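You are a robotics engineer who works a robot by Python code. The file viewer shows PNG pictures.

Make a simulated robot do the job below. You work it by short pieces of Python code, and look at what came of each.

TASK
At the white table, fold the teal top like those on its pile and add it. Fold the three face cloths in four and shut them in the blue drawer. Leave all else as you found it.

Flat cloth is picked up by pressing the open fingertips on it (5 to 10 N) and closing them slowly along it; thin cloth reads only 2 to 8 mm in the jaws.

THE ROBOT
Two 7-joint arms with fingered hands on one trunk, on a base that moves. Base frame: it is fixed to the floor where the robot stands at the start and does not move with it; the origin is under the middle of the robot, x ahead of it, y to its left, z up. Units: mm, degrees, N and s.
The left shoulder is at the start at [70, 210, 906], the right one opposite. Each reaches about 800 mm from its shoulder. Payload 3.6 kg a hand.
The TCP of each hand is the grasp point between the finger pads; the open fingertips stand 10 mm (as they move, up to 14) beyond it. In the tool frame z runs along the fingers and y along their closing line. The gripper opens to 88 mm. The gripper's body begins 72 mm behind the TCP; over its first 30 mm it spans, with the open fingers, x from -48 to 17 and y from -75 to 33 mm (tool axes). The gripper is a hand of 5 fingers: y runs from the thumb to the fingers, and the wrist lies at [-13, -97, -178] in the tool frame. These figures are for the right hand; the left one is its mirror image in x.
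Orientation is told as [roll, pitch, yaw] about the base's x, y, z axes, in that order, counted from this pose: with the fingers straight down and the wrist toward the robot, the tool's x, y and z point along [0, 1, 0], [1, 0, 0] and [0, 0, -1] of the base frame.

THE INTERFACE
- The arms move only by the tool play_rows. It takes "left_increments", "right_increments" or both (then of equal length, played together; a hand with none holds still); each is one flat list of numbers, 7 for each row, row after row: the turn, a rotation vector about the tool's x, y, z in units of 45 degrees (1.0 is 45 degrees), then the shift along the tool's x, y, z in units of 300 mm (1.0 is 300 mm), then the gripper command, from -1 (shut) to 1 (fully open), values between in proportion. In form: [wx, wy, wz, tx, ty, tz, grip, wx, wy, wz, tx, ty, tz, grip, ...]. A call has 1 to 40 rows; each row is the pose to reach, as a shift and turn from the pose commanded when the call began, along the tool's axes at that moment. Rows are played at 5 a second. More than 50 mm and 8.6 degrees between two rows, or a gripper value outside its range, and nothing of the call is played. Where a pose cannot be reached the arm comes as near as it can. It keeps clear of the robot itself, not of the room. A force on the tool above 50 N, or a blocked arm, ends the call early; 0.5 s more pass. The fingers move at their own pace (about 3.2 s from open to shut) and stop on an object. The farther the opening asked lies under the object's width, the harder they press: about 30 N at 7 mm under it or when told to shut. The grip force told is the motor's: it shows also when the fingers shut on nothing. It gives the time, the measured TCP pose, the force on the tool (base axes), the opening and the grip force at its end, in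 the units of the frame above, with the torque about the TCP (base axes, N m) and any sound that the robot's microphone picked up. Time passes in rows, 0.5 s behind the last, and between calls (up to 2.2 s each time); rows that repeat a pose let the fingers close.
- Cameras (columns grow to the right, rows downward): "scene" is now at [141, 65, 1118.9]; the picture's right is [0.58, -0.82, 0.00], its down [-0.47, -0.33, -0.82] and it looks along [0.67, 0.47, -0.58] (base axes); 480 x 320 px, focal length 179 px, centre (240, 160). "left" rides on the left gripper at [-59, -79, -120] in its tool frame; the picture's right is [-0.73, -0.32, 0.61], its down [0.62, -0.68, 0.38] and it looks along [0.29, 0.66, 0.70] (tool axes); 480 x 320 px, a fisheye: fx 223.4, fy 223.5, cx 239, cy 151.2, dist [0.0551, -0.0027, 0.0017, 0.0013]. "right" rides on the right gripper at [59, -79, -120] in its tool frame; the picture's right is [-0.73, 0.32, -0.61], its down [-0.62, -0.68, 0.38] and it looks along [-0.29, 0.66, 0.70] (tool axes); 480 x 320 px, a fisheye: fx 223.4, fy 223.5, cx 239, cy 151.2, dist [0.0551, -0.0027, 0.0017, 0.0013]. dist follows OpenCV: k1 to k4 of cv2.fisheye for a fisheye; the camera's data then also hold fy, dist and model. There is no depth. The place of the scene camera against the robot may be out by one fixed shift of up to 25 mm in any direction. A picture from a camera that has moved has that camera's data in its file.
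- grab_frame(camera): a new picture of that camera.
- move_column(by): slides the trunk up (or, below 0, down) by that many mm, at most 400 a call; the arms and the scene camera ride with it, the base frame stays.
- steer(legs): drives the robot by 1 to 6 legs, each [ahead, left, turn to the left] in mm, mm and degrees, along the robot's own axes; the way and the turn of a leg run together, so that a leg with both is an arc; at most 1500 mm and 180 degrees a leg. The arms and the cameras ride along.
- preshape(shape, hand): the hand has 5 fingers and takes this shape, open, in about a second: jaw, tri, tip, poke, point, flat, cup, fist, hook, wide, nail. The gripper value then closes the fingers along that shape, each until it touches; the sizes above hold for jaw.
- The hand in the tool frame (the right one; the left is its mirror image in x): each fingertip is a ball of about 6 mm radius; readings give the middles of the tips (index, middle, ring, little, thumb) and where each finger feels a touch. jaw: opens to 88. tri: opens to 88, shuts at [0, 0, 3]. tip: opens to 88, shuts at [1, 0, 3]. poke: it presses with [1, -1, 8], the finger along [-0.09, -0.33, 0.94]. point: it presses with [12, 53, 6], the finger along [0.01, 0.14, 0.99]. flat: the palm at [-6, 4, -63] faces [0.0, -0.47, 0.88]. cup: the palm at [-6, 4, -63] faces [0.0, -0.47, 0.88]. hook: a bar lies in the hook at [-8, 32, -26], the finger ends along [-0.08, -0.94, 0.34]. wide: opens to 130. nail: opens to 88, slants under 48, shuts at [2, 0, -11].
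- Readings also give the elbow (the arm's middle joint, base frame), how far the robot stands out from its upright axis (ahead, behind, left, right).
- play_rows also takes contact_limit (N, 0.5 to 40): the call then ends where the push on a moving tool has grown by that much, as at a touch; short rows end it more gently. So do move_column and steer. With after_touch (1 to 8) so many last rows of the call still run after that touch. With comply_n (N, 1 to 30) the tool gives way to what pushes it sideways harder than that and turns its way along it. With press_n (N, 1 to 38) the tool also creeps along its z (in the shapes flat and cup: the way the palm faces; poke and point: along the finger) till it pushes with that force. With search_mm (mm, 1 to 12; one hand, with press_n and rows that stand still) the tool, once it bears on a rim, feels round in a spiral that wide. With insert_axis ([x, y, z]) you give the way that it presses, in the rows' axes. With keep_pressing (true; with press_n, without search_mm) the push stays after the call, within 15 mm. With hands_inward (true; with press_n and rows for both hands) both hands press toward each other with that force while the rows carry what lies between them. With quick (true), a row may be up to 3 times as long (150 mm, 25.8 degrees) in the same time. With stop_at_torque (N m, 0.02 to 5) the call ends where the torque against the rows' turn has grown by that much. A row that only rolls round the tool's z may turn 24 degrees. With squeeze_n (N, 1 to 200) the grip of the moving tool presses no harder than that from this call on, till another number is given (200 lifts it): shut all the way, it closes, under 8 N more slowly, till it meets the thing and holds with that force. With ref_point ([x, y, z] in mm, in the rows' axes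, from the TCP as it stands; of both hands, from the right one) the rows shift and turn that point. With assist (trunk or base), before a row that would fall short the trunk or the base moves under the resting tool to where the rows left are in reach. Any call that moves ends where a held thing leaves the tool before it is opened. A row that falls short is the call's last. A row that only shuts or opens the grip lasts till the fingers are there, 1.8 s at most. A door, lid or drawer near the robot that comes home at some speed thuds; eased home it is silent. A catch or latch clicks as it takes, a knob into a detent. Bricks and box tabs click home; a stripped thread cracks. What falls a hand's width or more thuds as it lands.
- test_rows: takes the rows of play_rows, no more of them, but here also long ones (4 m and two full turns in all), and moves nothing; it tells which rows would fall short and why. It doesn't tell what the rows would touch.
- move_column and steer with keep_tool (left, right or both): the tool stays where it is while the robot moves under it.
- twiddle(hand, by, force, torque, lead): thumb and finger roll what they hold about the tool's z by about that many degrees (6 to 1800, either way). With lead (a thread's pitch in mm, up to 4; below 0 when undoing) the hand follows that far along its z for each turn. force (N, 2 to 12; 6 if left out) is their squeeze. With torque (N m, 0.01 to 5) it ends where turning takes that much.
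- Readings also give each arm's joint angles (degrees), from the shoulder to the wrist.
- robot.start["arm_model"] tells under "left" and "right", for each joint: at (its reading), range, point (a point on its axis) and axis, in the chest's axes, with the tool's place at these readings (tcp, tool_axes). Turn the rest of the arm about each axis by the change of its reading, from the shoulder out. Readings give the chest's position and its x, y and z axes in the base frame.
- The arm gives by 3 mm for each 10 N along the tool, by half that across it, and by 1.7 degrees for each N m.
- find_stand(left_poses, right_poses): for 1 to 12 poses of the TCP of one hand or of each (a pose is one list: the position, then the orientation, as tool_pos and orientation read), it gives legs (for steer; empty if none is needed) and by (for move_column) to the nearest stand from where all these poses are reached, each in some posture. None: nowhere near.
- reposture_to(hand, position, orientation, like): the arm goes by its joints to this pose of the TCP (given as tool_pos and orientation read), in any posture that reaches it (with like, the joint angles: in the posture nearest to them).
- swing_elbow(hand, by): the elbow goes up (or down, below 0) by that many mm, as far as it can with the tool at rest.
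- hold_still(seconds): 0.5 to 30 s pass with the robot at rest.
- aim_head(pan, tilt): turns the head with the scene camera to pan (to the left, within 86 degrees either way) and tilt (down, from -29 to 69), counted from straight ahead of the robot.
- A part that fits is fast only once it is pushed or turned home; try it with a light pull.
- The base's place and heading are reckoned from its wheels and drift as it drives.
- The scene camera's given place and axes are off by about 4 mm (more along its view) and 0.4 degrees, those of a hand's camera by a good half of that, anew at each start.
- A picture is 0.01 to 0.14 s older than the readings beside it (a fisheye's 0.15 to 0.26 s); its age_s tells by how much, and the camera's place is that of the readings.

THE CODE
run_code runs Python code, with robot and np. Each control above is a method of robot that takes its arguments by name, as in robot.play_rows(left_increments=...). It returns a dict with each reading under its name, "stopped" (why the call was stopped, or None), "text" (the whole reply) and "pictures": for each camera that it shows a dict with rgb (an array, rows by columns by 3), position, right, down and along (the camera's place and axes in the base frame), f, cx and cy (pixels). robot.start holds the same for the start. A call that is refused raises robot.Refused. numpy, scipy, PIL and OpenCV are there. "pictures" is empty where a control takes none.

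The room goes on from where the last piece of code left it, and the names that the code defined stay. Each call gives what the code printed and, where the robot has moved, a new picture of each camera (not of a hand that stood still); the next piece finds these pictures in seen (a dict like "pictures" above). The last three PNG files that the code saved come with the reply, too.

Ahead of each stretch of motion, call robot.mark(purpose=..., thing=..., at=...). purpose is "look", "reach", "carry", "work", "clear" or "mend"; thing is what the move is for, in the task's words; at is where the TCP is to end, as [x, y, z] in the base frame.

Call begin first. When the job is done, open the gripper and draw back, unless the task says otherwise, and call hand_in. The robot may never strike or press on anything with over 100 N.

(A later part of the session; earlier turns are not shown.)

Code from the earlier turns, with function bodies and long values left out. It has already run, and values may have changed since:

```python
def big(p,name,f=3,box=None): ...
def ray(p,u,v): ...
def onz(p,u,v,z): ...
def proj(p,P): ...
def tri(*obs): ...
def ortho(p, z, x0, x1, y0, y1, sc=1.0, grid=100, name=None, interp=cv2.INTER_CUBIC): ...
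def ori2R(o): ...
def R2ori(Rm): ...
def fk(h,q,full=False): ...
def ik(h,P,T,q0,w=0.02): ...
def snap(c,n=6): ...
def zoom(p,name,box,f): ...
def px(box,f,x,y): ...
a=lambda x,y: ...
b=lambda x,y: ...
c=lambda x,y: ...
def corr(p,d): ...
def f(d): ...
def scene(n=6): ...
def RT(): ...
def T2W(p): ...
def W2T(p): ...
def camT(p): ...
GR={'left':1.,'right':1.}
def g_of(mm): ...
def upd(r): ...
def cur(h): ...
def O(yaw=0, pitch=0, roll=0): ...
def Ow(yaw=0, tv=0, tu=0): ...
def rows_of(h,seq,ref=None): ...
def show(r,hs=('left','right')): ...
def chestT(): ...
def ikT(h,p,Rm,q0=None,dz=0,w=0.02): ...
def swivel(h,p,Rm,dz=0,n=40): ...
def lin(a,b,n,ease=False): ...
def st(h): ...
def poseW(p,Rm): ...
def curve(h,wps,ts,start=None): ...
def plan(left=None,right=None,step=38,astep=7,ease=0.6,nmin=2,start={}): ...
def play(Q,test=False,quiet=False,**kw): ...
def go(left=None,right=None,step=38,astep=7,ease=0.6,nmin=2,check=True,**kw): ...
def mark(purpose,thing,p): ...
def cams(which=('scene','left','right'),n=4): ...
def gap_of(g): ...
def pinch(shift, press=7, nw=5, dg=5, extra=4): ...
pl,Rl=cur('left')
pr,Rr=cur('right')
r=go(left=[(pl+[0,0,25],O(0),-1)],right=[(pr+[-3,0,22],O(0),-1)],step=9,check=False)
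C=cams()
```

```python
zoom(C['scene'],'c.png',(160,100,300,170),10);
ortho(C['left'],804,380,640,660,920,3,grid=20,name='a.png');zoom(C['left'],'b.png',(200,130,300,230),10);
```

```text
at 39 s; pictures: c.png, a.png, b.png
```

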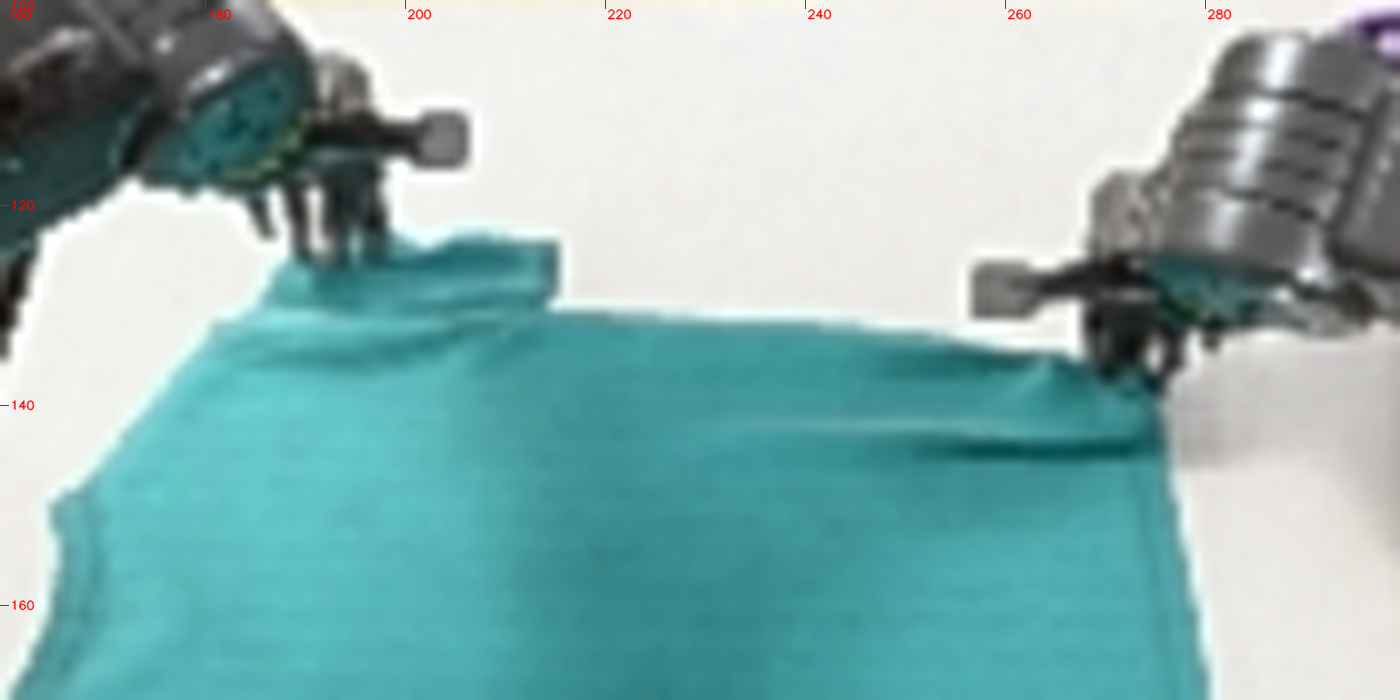

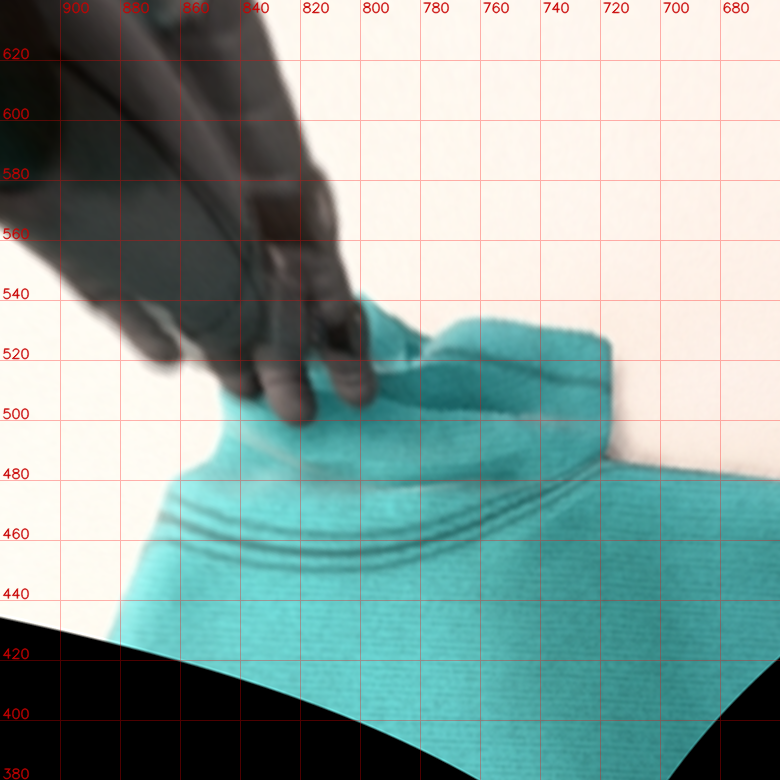

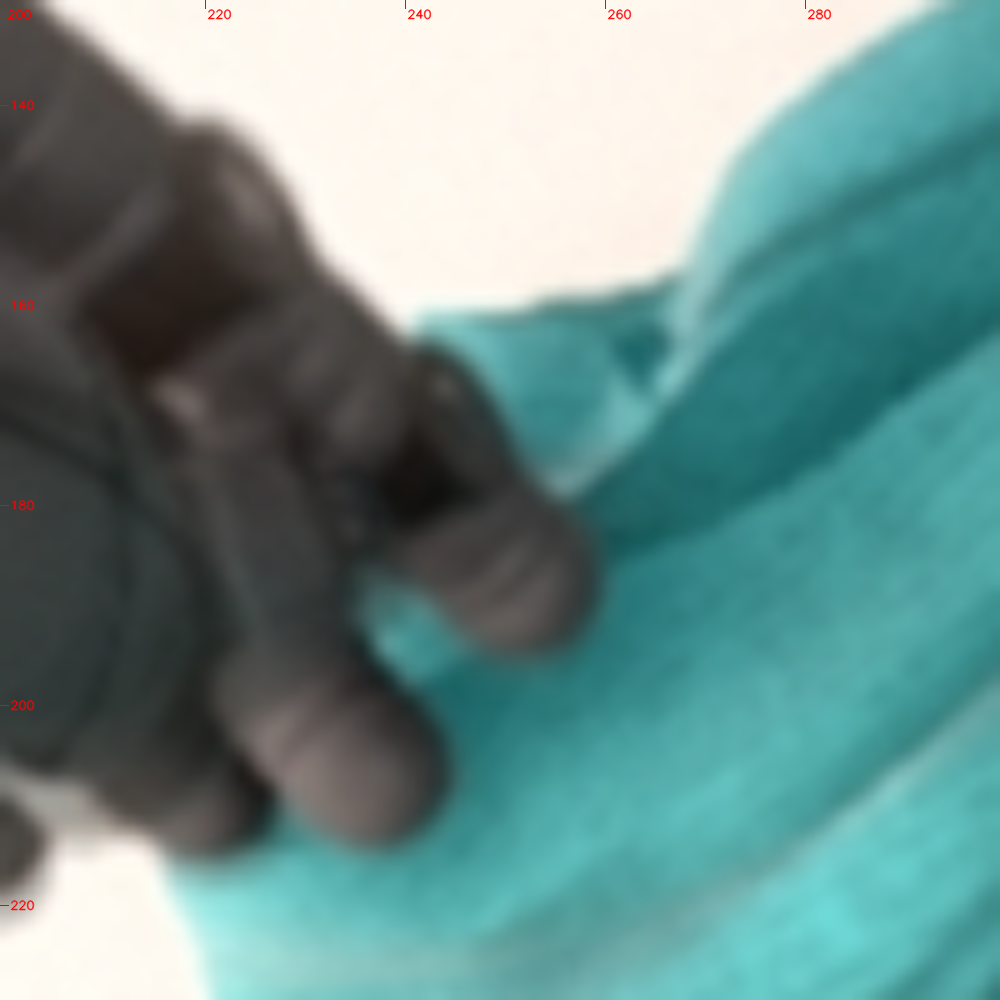

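```python
mark('mend','teal top',[522,795,812])
pl,_=cur('left');pr,Rr=cur('right')
Q={'left':[(pl+[3,0,6],O(0),g_of(10)),(pl+[8,0,10],O(0),g_of(20)),(pl+[14,0,11],O(0),g_of(30)),(pl+[20,0,11],O(0),g_of(36))]+[(pl+[24+min(i,2)*3,0,10],O(0),g_of(36)) for i in range(6)]}
Q['right']=[(pr,Rr,-1)]*len(Q['left'])
r=play(Q,squeeze_n=12);print(r['left_fingertips'],r['right_fingertips'])
Cb=cams(('left','right'))
ortho(Cb['left'],804,380,640,660,920,3,grid=20,name='a.png');zoom(Cb['left'],'b.png',(160,100,360,280),5);
```

```text
l [522.  795.  843.5] [-0.1  0.3 -0.1] F [ 0.3  0.1 -0.9] gap 36.2 0.1 q [66, 24, -75, 56, 46, -52, 41]
r [423.  490.3 831.4] [-0.2  0.1  0. ] F [-0.1  0.2 -0.7] gap 1.3 12.0 q [71, 34, -94, 86, 39, -57, 69]
t 40.9 chest z 1185.7 left_mean force: [0.5, 0.24, -1.01] | right_mean force: [-0.03, 0.03, -0.46] | left joints allow a turn about the tool's z of: [40.0, -50.0] | right joints allow a turn about the tool's z of: [90.0, -40.0]
[[-4.8, 24.1, 3.5], [10.1, 24.4, 3.2], [22.9, 23.3, -0.1], [35.9, 25.9, -10.0], [0.9, -25.5, 2.8]] [[4.3, 11.1, 3.9], [-9.3, 5.8, 3.3], [-23.3, 2.8, 0.6], [-36.2, 4.4, -10.2], [2.4, -0.5, 1.8]]
at 41 s; pictures: scene, left, a.png, b.png
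```

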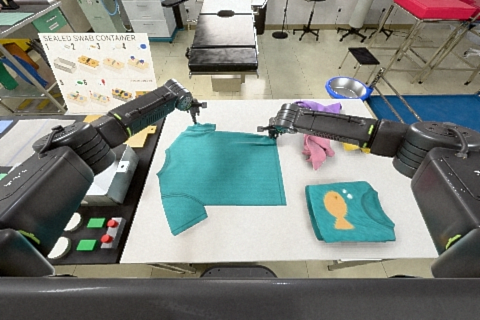

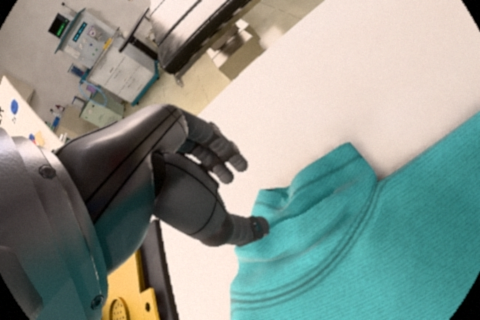

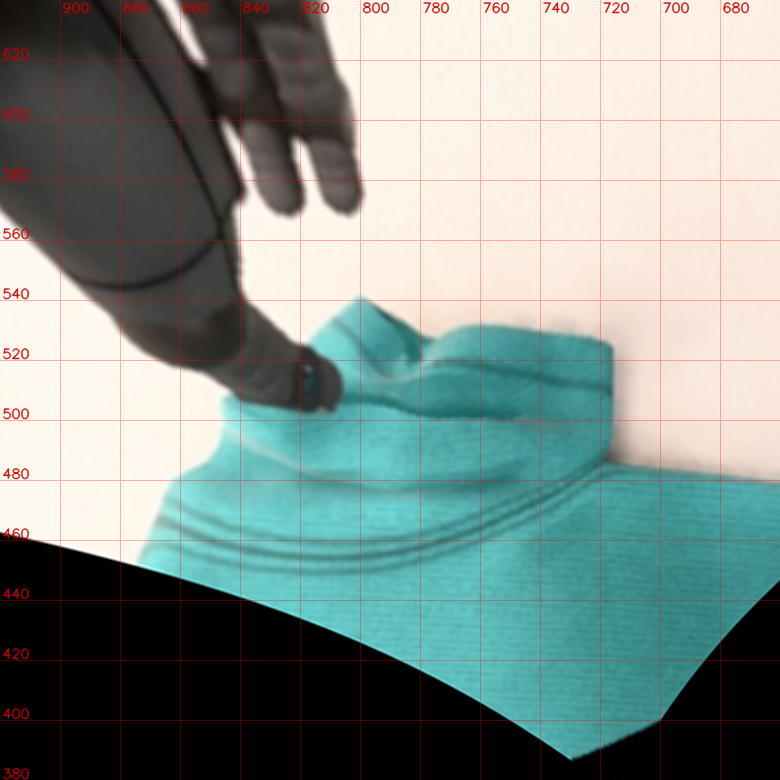

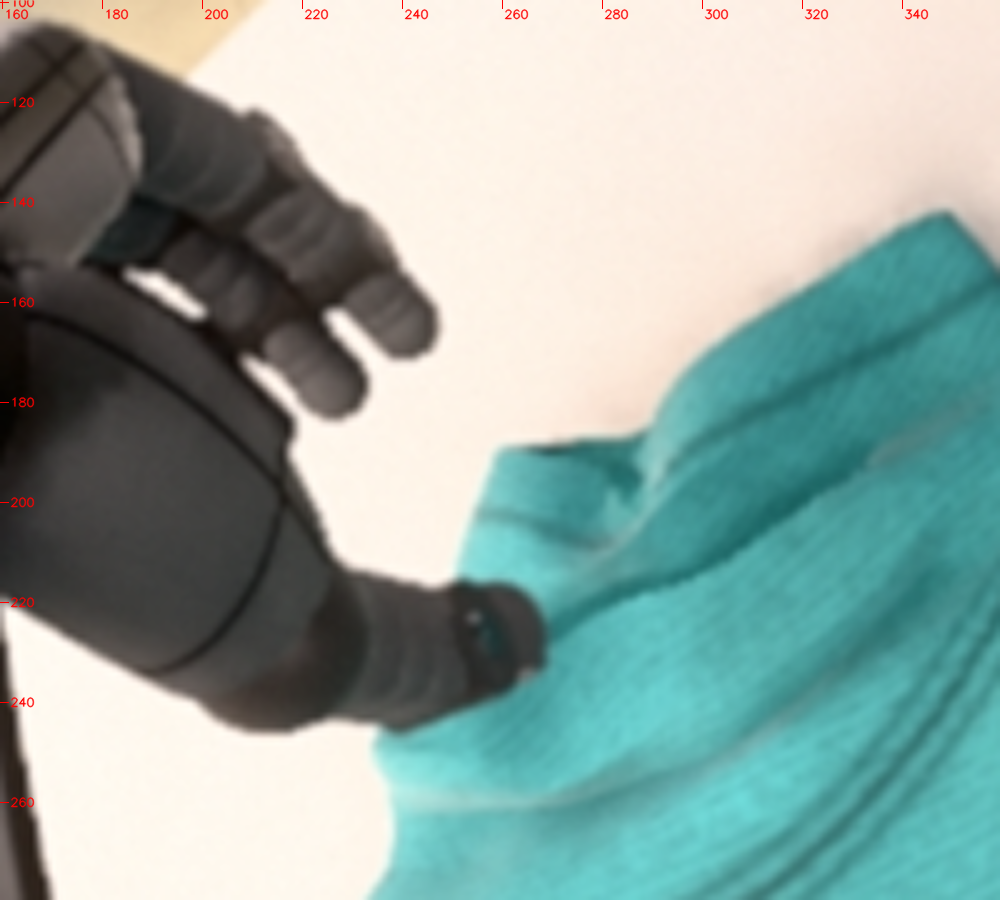

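```python
go(left=[([515,797,818],O(0),g_of(34))],step=12,check=False)
rows=[[0,0,0,0,0,0,g_of(34)]]*5+[[0,0,0,0,0,0,g_of(x)] for x in (30,26,22,18,14,14)]
r=upd(robot.play_rows(left_increments=[float(x) for q in rows for x in q],press_n=5,squeeze_n=12));GR['left']=g_of(14);show(r);print(r['left_fingertips'])
Cb=cams(('left','scene'))
ortho(Cb['scene'],804,-50,750,300,1000,1.5,grid=50,name='a.png');zoom(Cb['left'],'b.png',(160,100,360,280),5);
```

```text
l [515.  797.4 818.4] [ 0.4 -0.2 -0.1] F [0.8 0.5 0.3] gap 33.7 0.2 q [64, 24, -76, 56, 43, -49, 43]
t 42.1 chest z 1185.7 left joints allow a turn about the tool's z of: [40.0, -50.0]
l [515.5 797.4 810. ] [ 0.3 -0.3 -0.1] F [ 1.5 -0.6  5.6] gap 11.2 0.7 q [63, 23, -76, 54, 43, -48, 43]
r [422.6 490.2 831.6] [-0.1  0.   0. ] F [ 0.1 -0.1 -0.5] gap 1.3 12.1 q [71, 34, -94, 86, 39, -57, 69]
t 46.8 chest z 1185.7 left_mean force: [0.87, 0.36, 3.65] | left_touch: [[-8.5, 10.6, 10.7], [5.1, 10.2, 9.4], -, -, -] | right_mean force: [-0.04, -0.01, -0.45] | left joints allow a turn about the tool's z of: [40.0, -50.0]
[[-5.2, 9.3, 2.2], [9.3, 11.8, 2.9], [22.7, 6.7, -0.1], [36.1, 8.1, -9.5], [0.2, -5.4, 0.6]]
at 47 s; pictures: scene, left, a.png, b.png
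```

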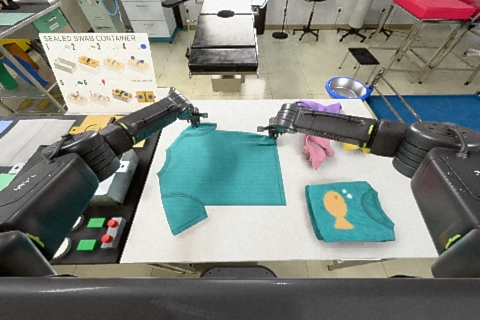

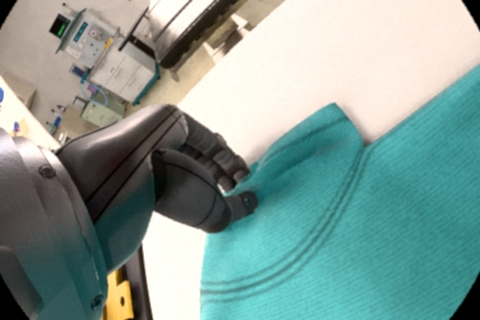

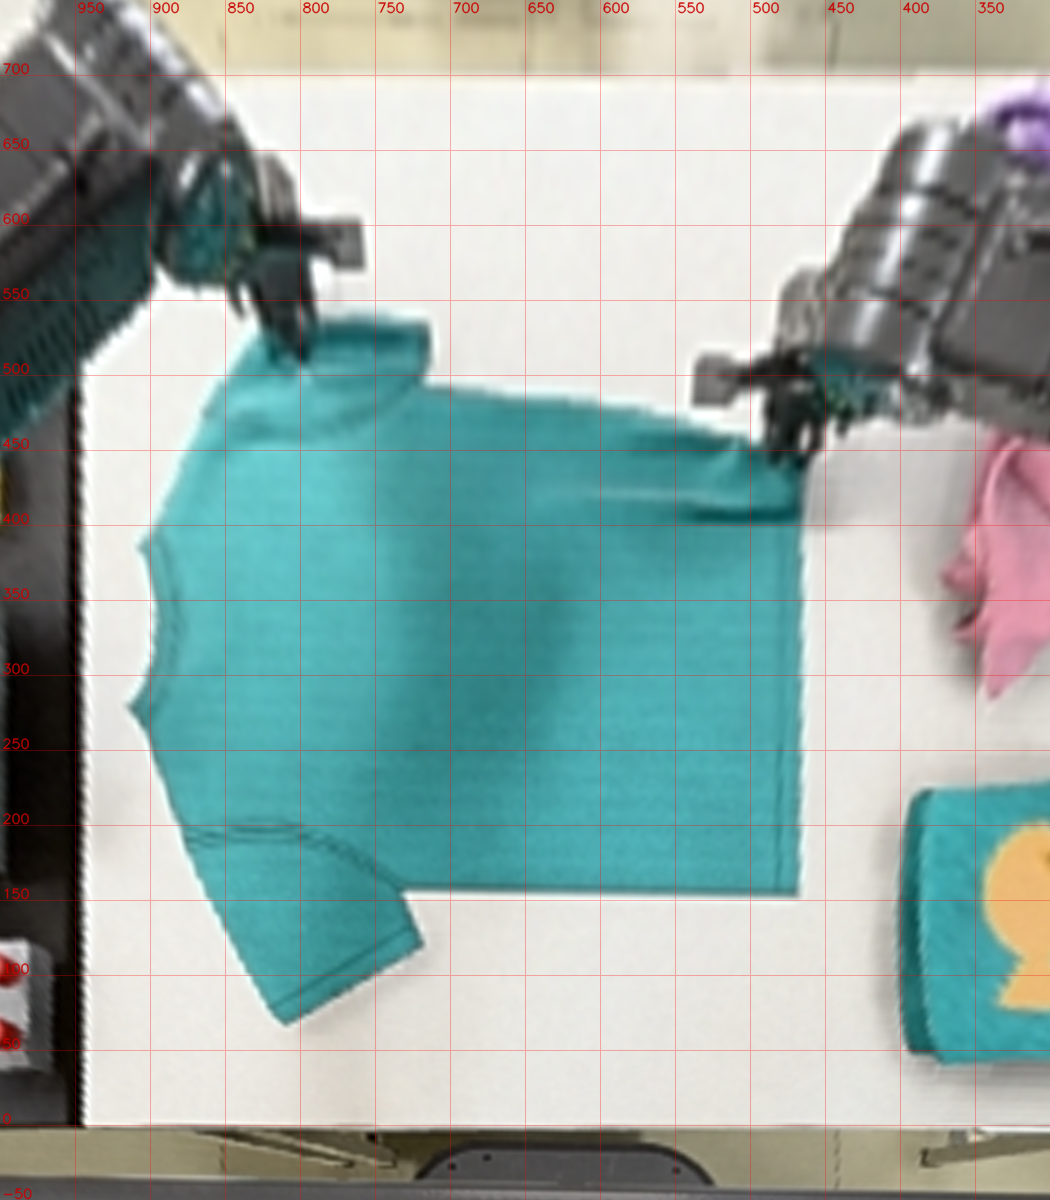

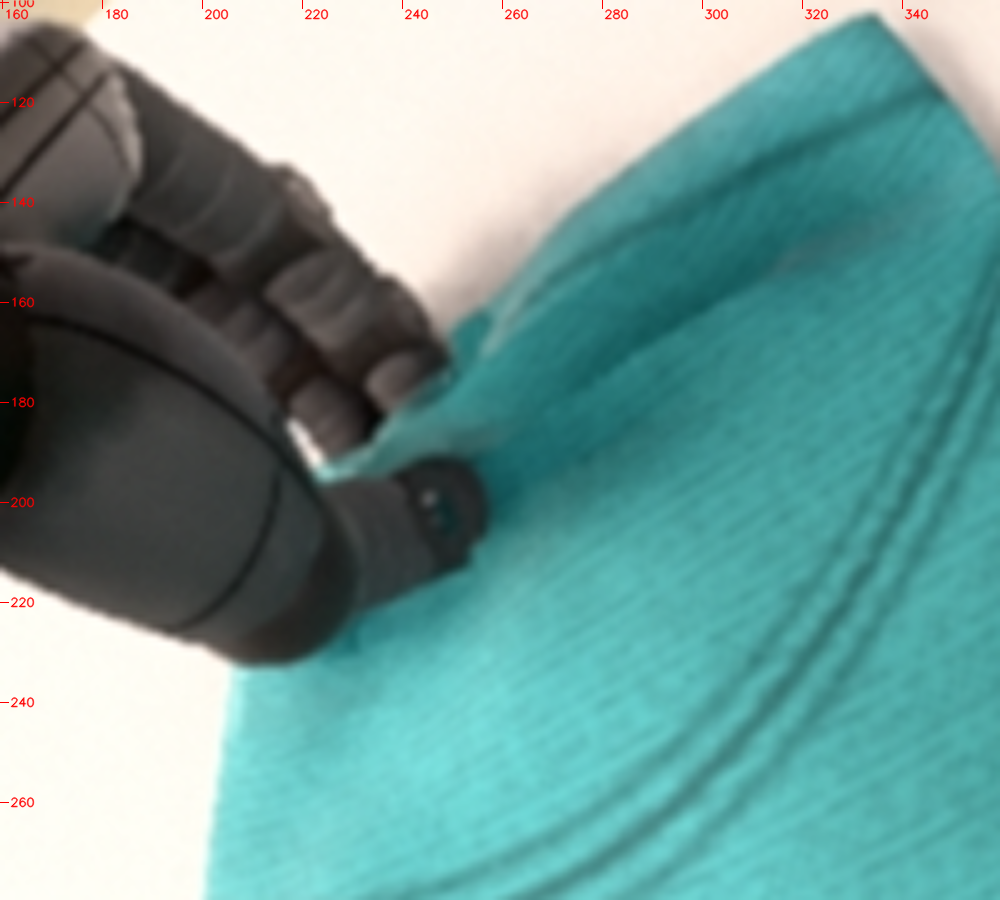

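```python
rows=[[0,0,0,0,0,0,-1]]*3+[[0,0,0,0,0,-z/300,-1] for z in (2,6,14,24,32)]
r=upd(robot.play_rows(left_increments=[float(x) for q in rows for x in q],squeeze_n=12));GR['left']=-1.;show(r);print(r['left_fingertips'])
Cb=cams(('left','scene'))
ortho(Cb['scene'],804,-50,750,300,1000,1.5,grid=50,name='a.png');zoom(Cb['left'],'b.png',(160,100,360,280),5);
```

```text
l [515.1 797.5 839.5] [ 0.4 -0.2  0. ] F [-0.4 -0.7 -0.6] gap 8.1 12.1 q [65, 26, -74, 59, 43, -52, 43]
r [423.  490.3 831.4] [-0.2  0.1  0. ] F [ 0.2 -0.  -0.5] gap 1.3 12.0 q [71, 34, -94, 86, 39, -57, 69]
t 49.3 chest z 1185.7 left joints allow a turn about the tool's z of: [50.0, -60.0]
[[-6.9, 9.8, 3.0], [9.5, 9.6, 2.5], [23.4, 4.3, 0.1], [36.0, 6.8, -10.5], [-1.5, -3.7, 0.2]]
at 50 s; pictures: scene, left, a.png, b.png
```

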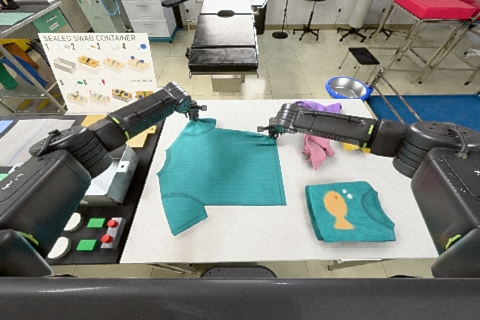

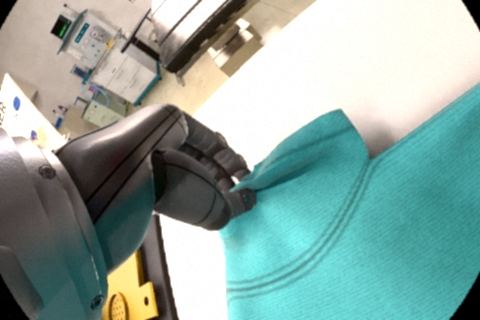

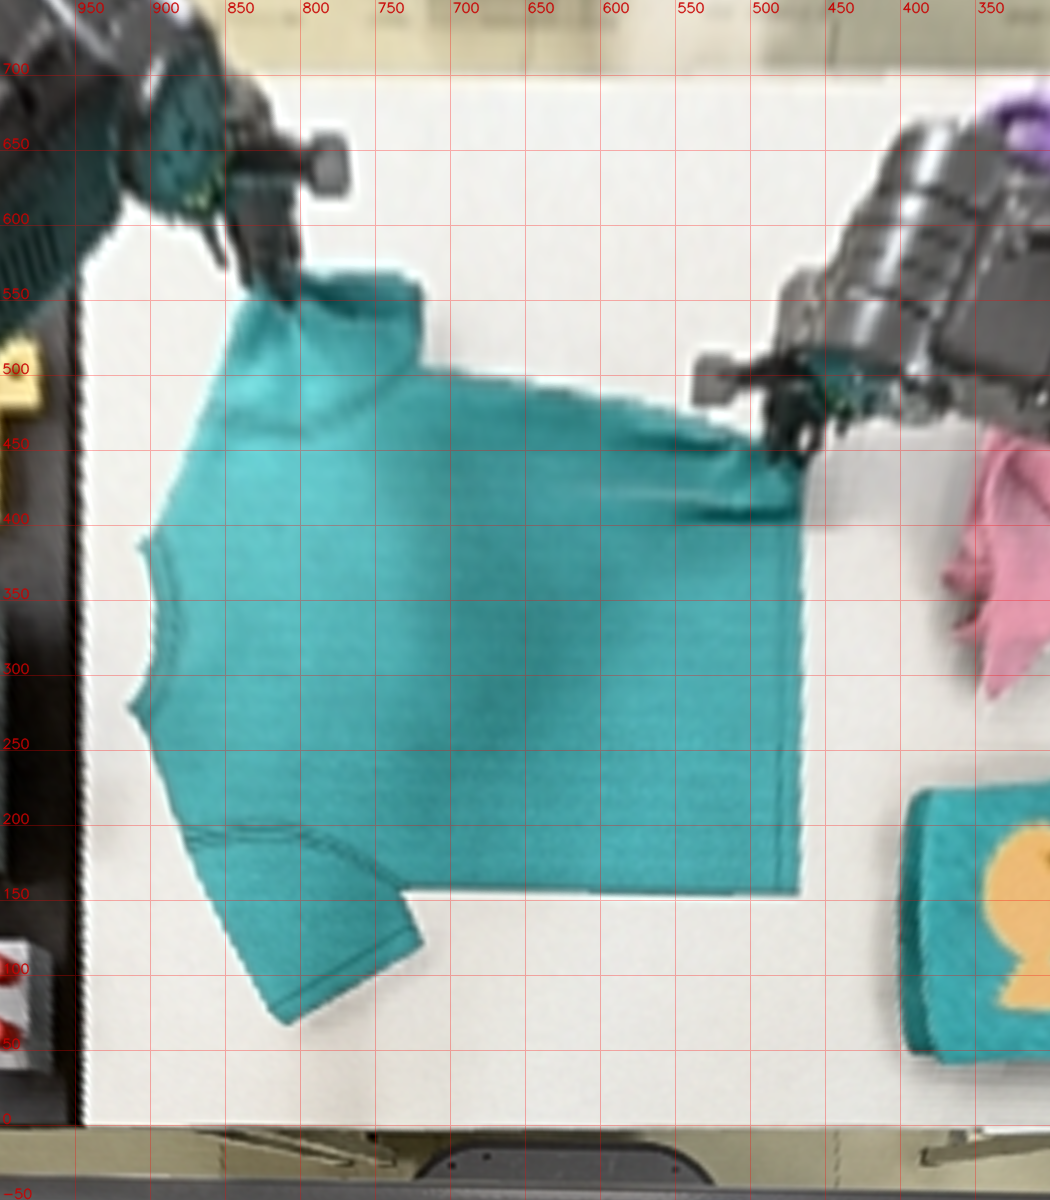

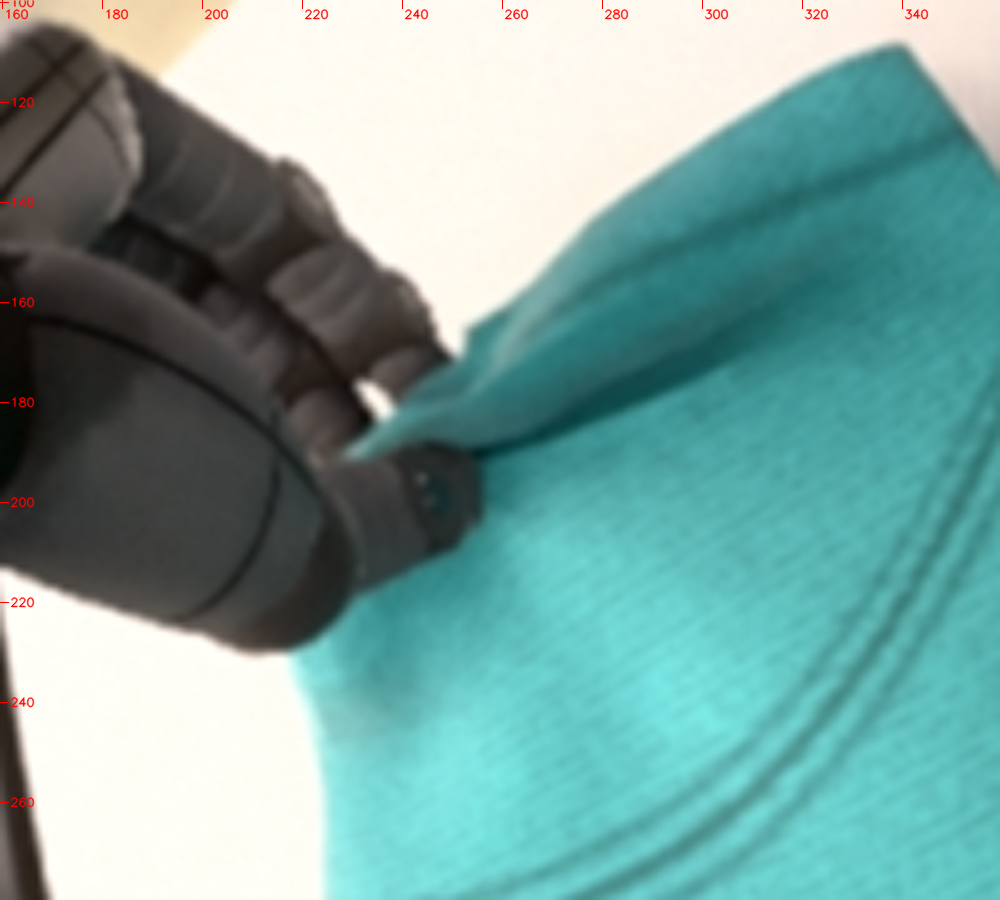

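```python
mark('work','teal top',[305,797,821])
r=go(left=[([470,797,886],O(0,-4),-1),([414,797,905],O(0,-9),-1),([350,797,876],O(0,-15),-1),([305,797,822],O(0,-20),-1)],
     right=[([418,490,844],O(0,-4),-1),([403,490,850],O(0,-9),-1),([380,490,841],O(0,-15),-1),([360,490,821],O(0,-20),-1)],step=20)
C=cams()
def top(C,name='c.png',z=806,box=(-50,750,300,1000),sc=1.5): ortho(C['scene'],z,*box,sc,grid=50,name=name)
top(C);zoom(C['left'],'a.png',(100,0,480,320),3);zoom(C['right'],'b.png',(0,0,380,320),3);
```

```text
TEST 14 ['every row is in reach']
l [304.  796.9 823.1] [ -0.2 -19.8   0.2] F [ 0.7  1.1 -1.2] gap 7.6 12.0 q [40, 53, -80, 121, -10, -67, 88]
r [359.4 489.6 821.4] [  0.2 -20.1  -0.1] F [-0.1  0.3  0.8] gap 1.4 11.6 q [59, 43, -95, 108, -3, -64, 95]
t 53.0 chest z 1185.7 left joints allow a turn about the tool's z of: [80.0, -20.0] | right joints allow a turn about the tool's z of: [20.0, -340.0]
at 53 s; pictures: scene, right, left, c.png, a.png, b.png
```

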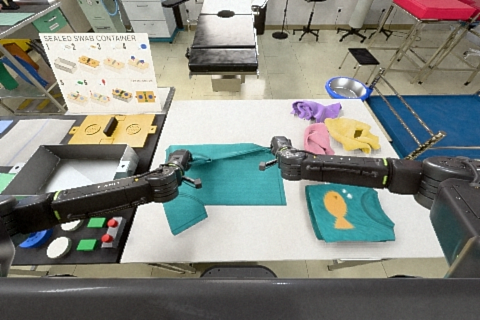

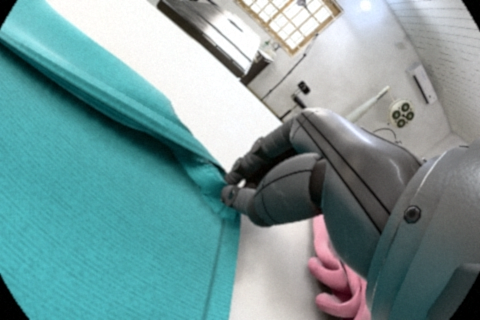

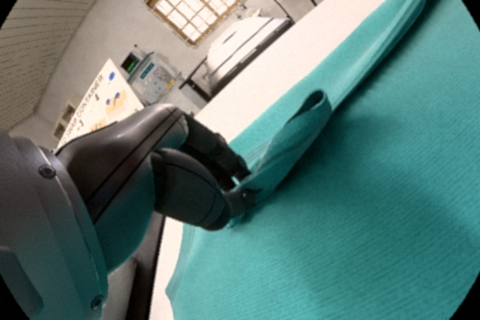

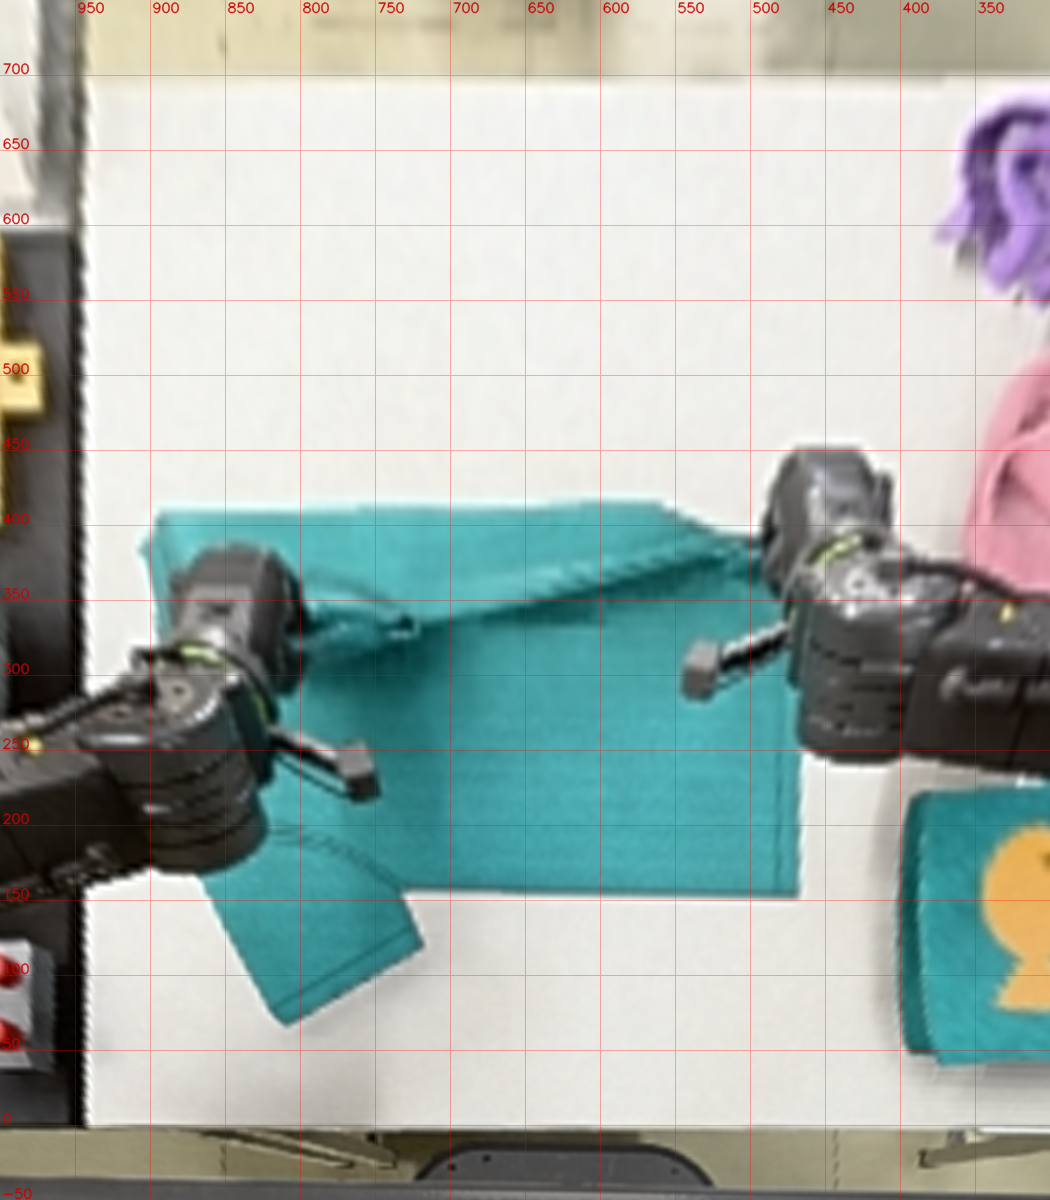

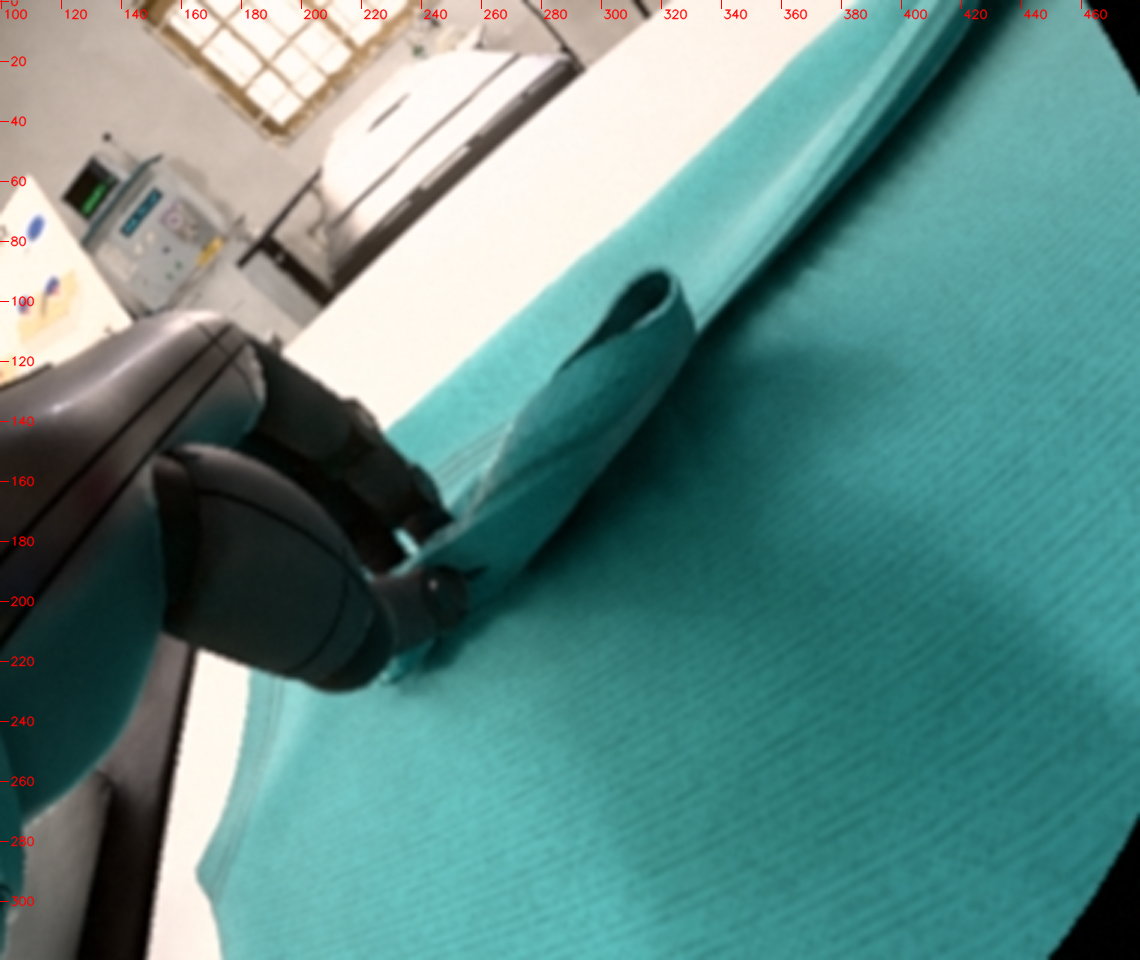

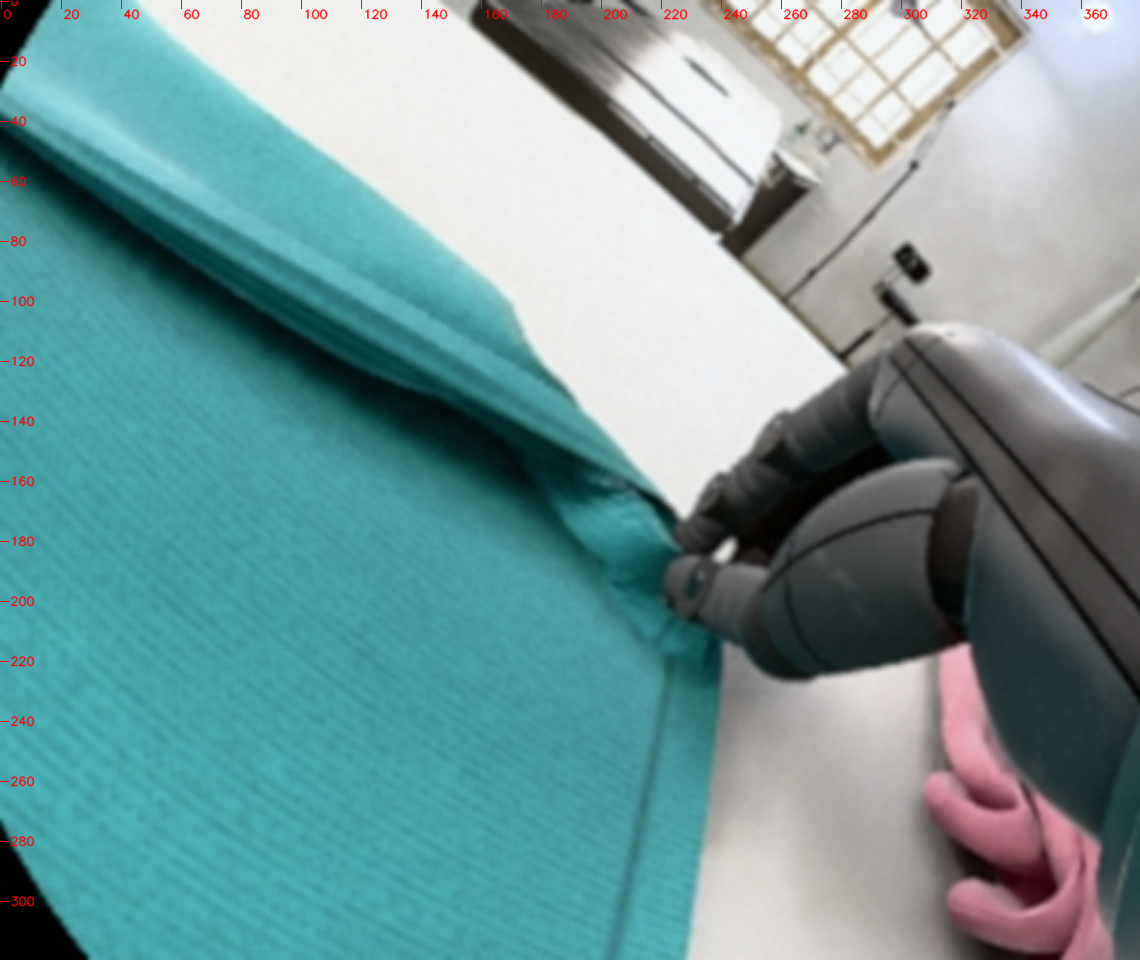

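```python
mark('mend','teal top',[345,490,865])
pr,Rr=cur('right')
Q={'right':[(pr+[0,0,1],Rr,g_of(14)),(pr+[-1,0,3],Rr,g_of(20)),(pr+[-3,0,6],Rr,g_of(26)),(pr+[-6,0,12],O(0,-17),g_of(28)),(pr+[-10,0,22],O(0,-11),g_of(28)),(pr+[-13,0,35],O(0,-5),g_of(28)),(pr+[-15,0,44],O(0),g_of(28))]}
r=play(Q)
C=cams()
top(C);zoom(C['right'],'b.png',(40,60,340,320),4);ortho(C['right'],810,280,480,420,680,4,grid=20,name='a.png');
```

```text
r [345.1 489.2 865.6] [-0.4 -0.1 -0.1] F [ 0.2  0.2 -0.2] gap 29.0 0.0 q [71, 44, -93, 110, 34, -68, 78]
t 55.6 chest z 1185.6 right joints allow a turn about the tool's z of: [110.0, -140.0]
at 57 s; pictures: scene, right, c.png, b.png, a.png
```

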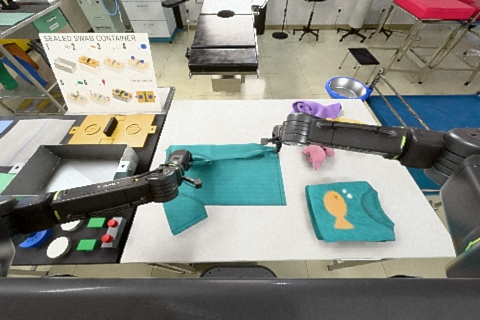

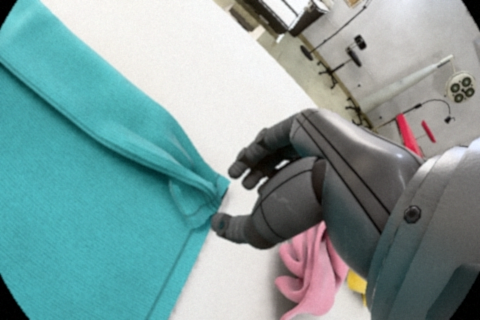

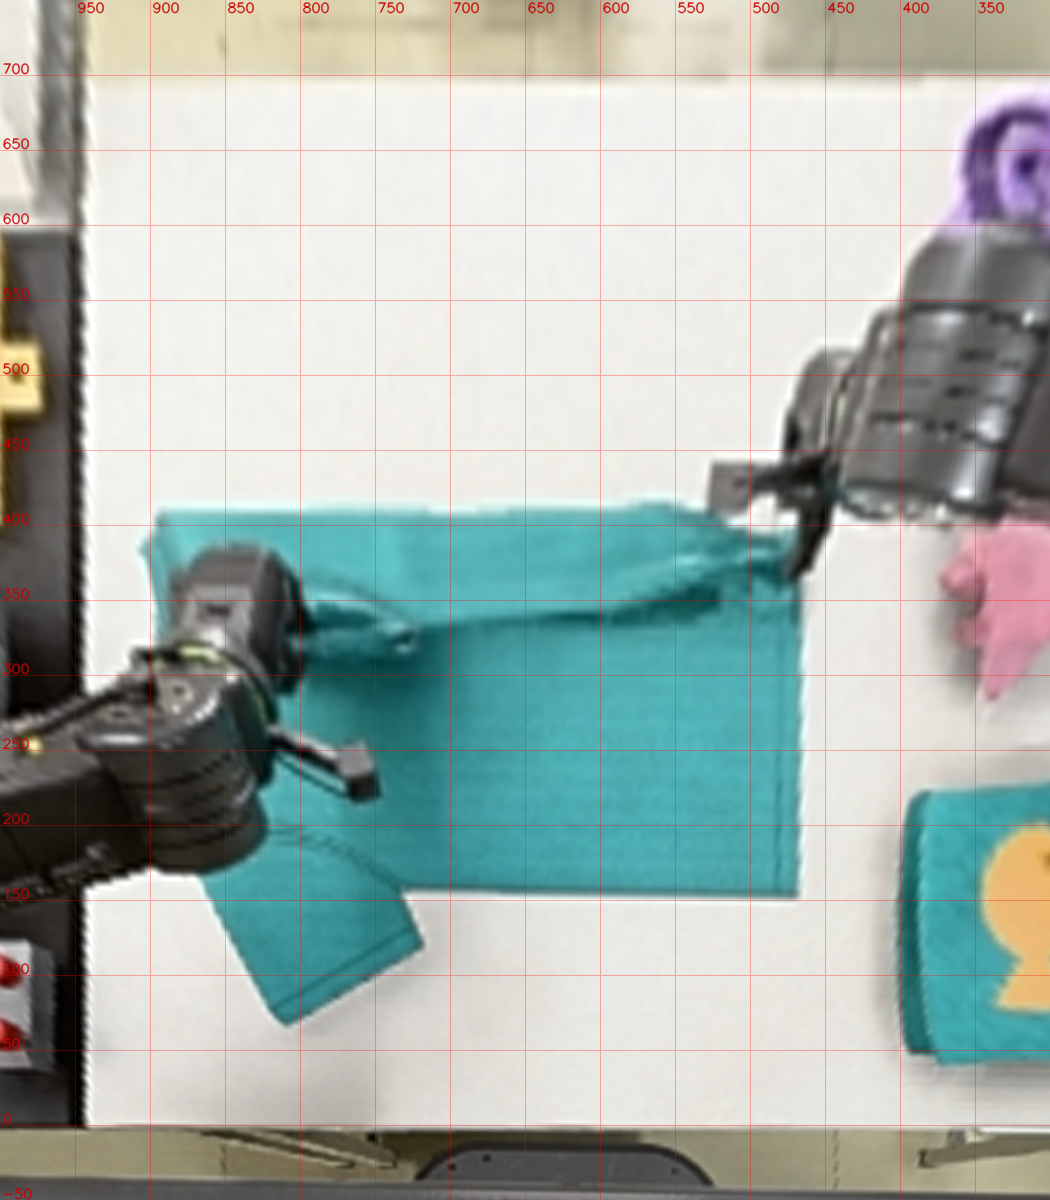

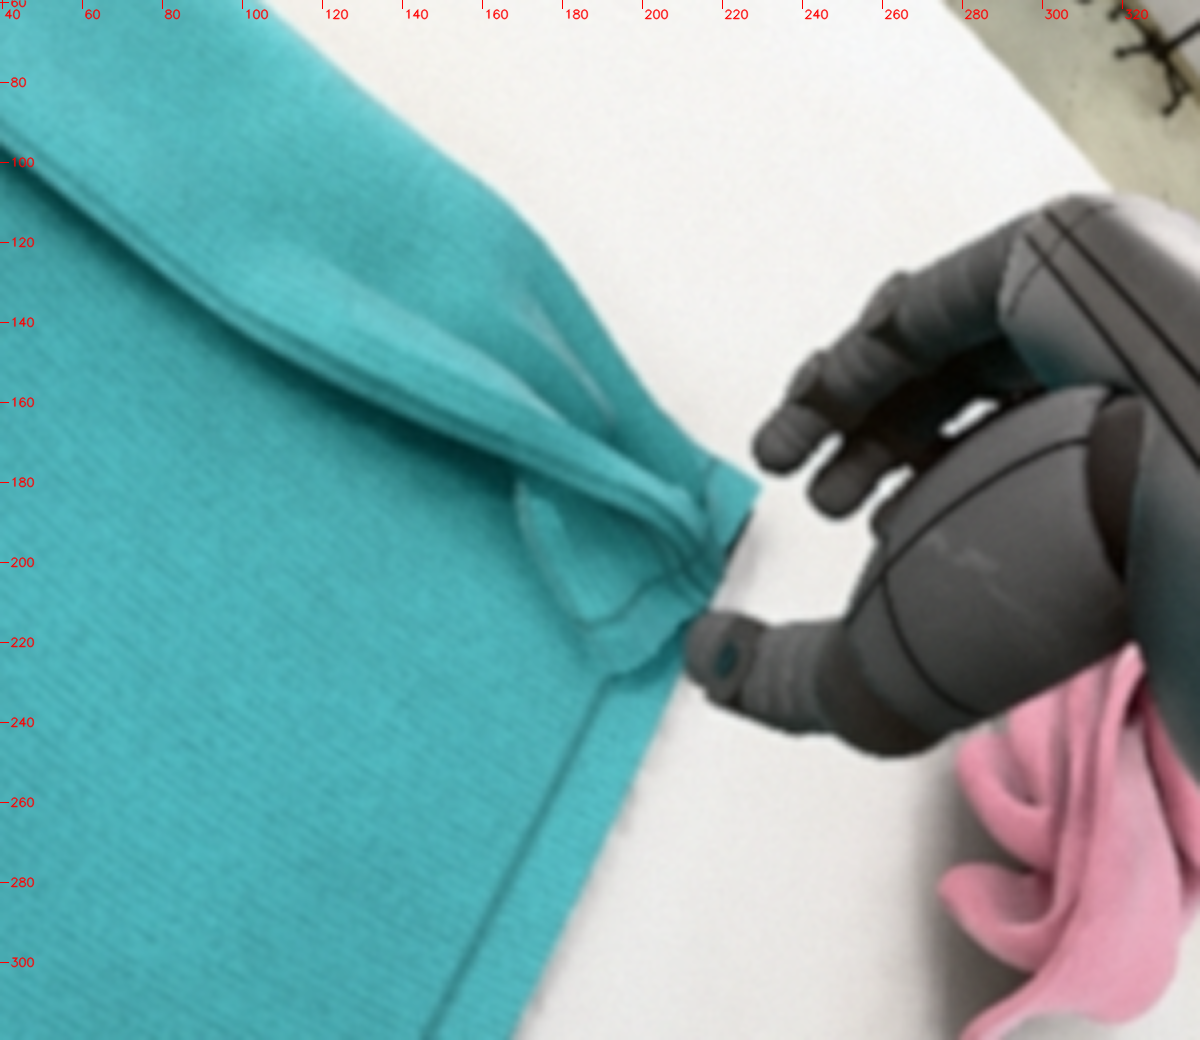

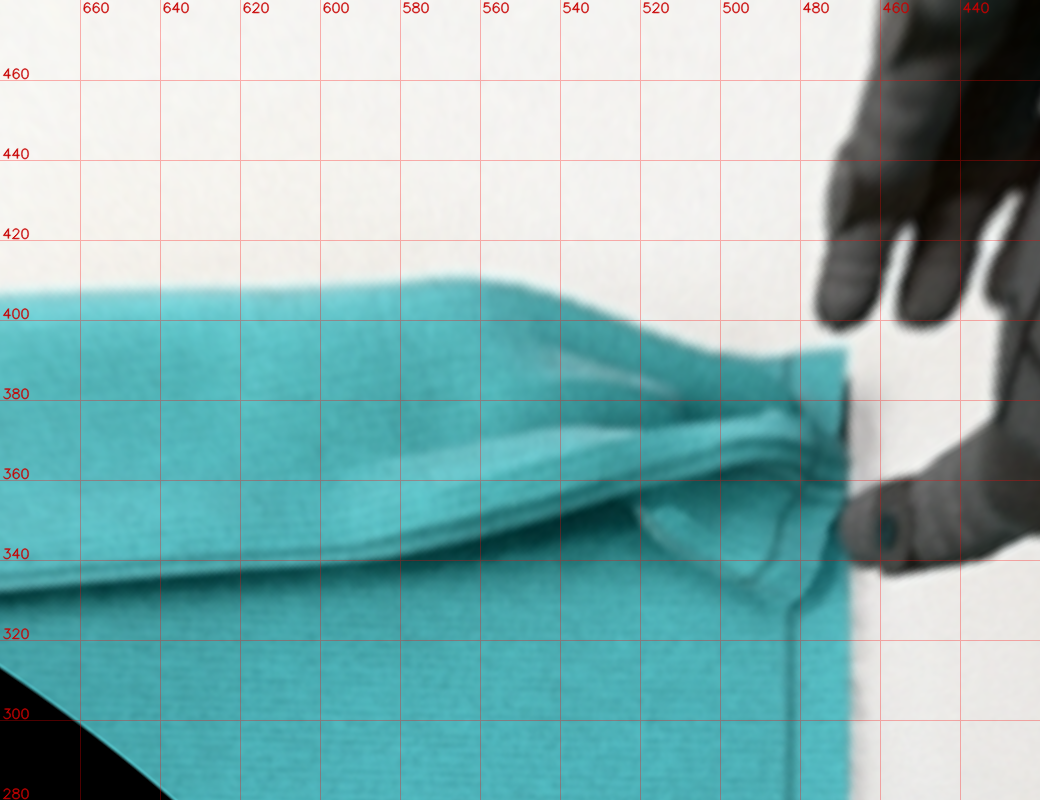

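```python
Cprev=C
mark('mend','teal top',[364,492,818])
r=go(right=[([364,492,840],O(0),g_of(24))],step=14,check=False)
C=cams(('right',))
zoom(Cprev['right'],'a.png',(130,120,260,250),8);zoom(C['right'],'b.png',(110,120,260,270),8);
```

```text
r [363.4 492.8 839.8] [ 0.1  0.  -0.1] F [0.2 0.2 0. ] gap 25.4 0.0 q [68, 40, -93, 103, 33, -64, 76]
t 57.8 chest z 1185.7 right joints allow a turn about the tool's z of: [100.0, -40.0]
at 58 s; pictures: scene, right, a.png, b.png
```

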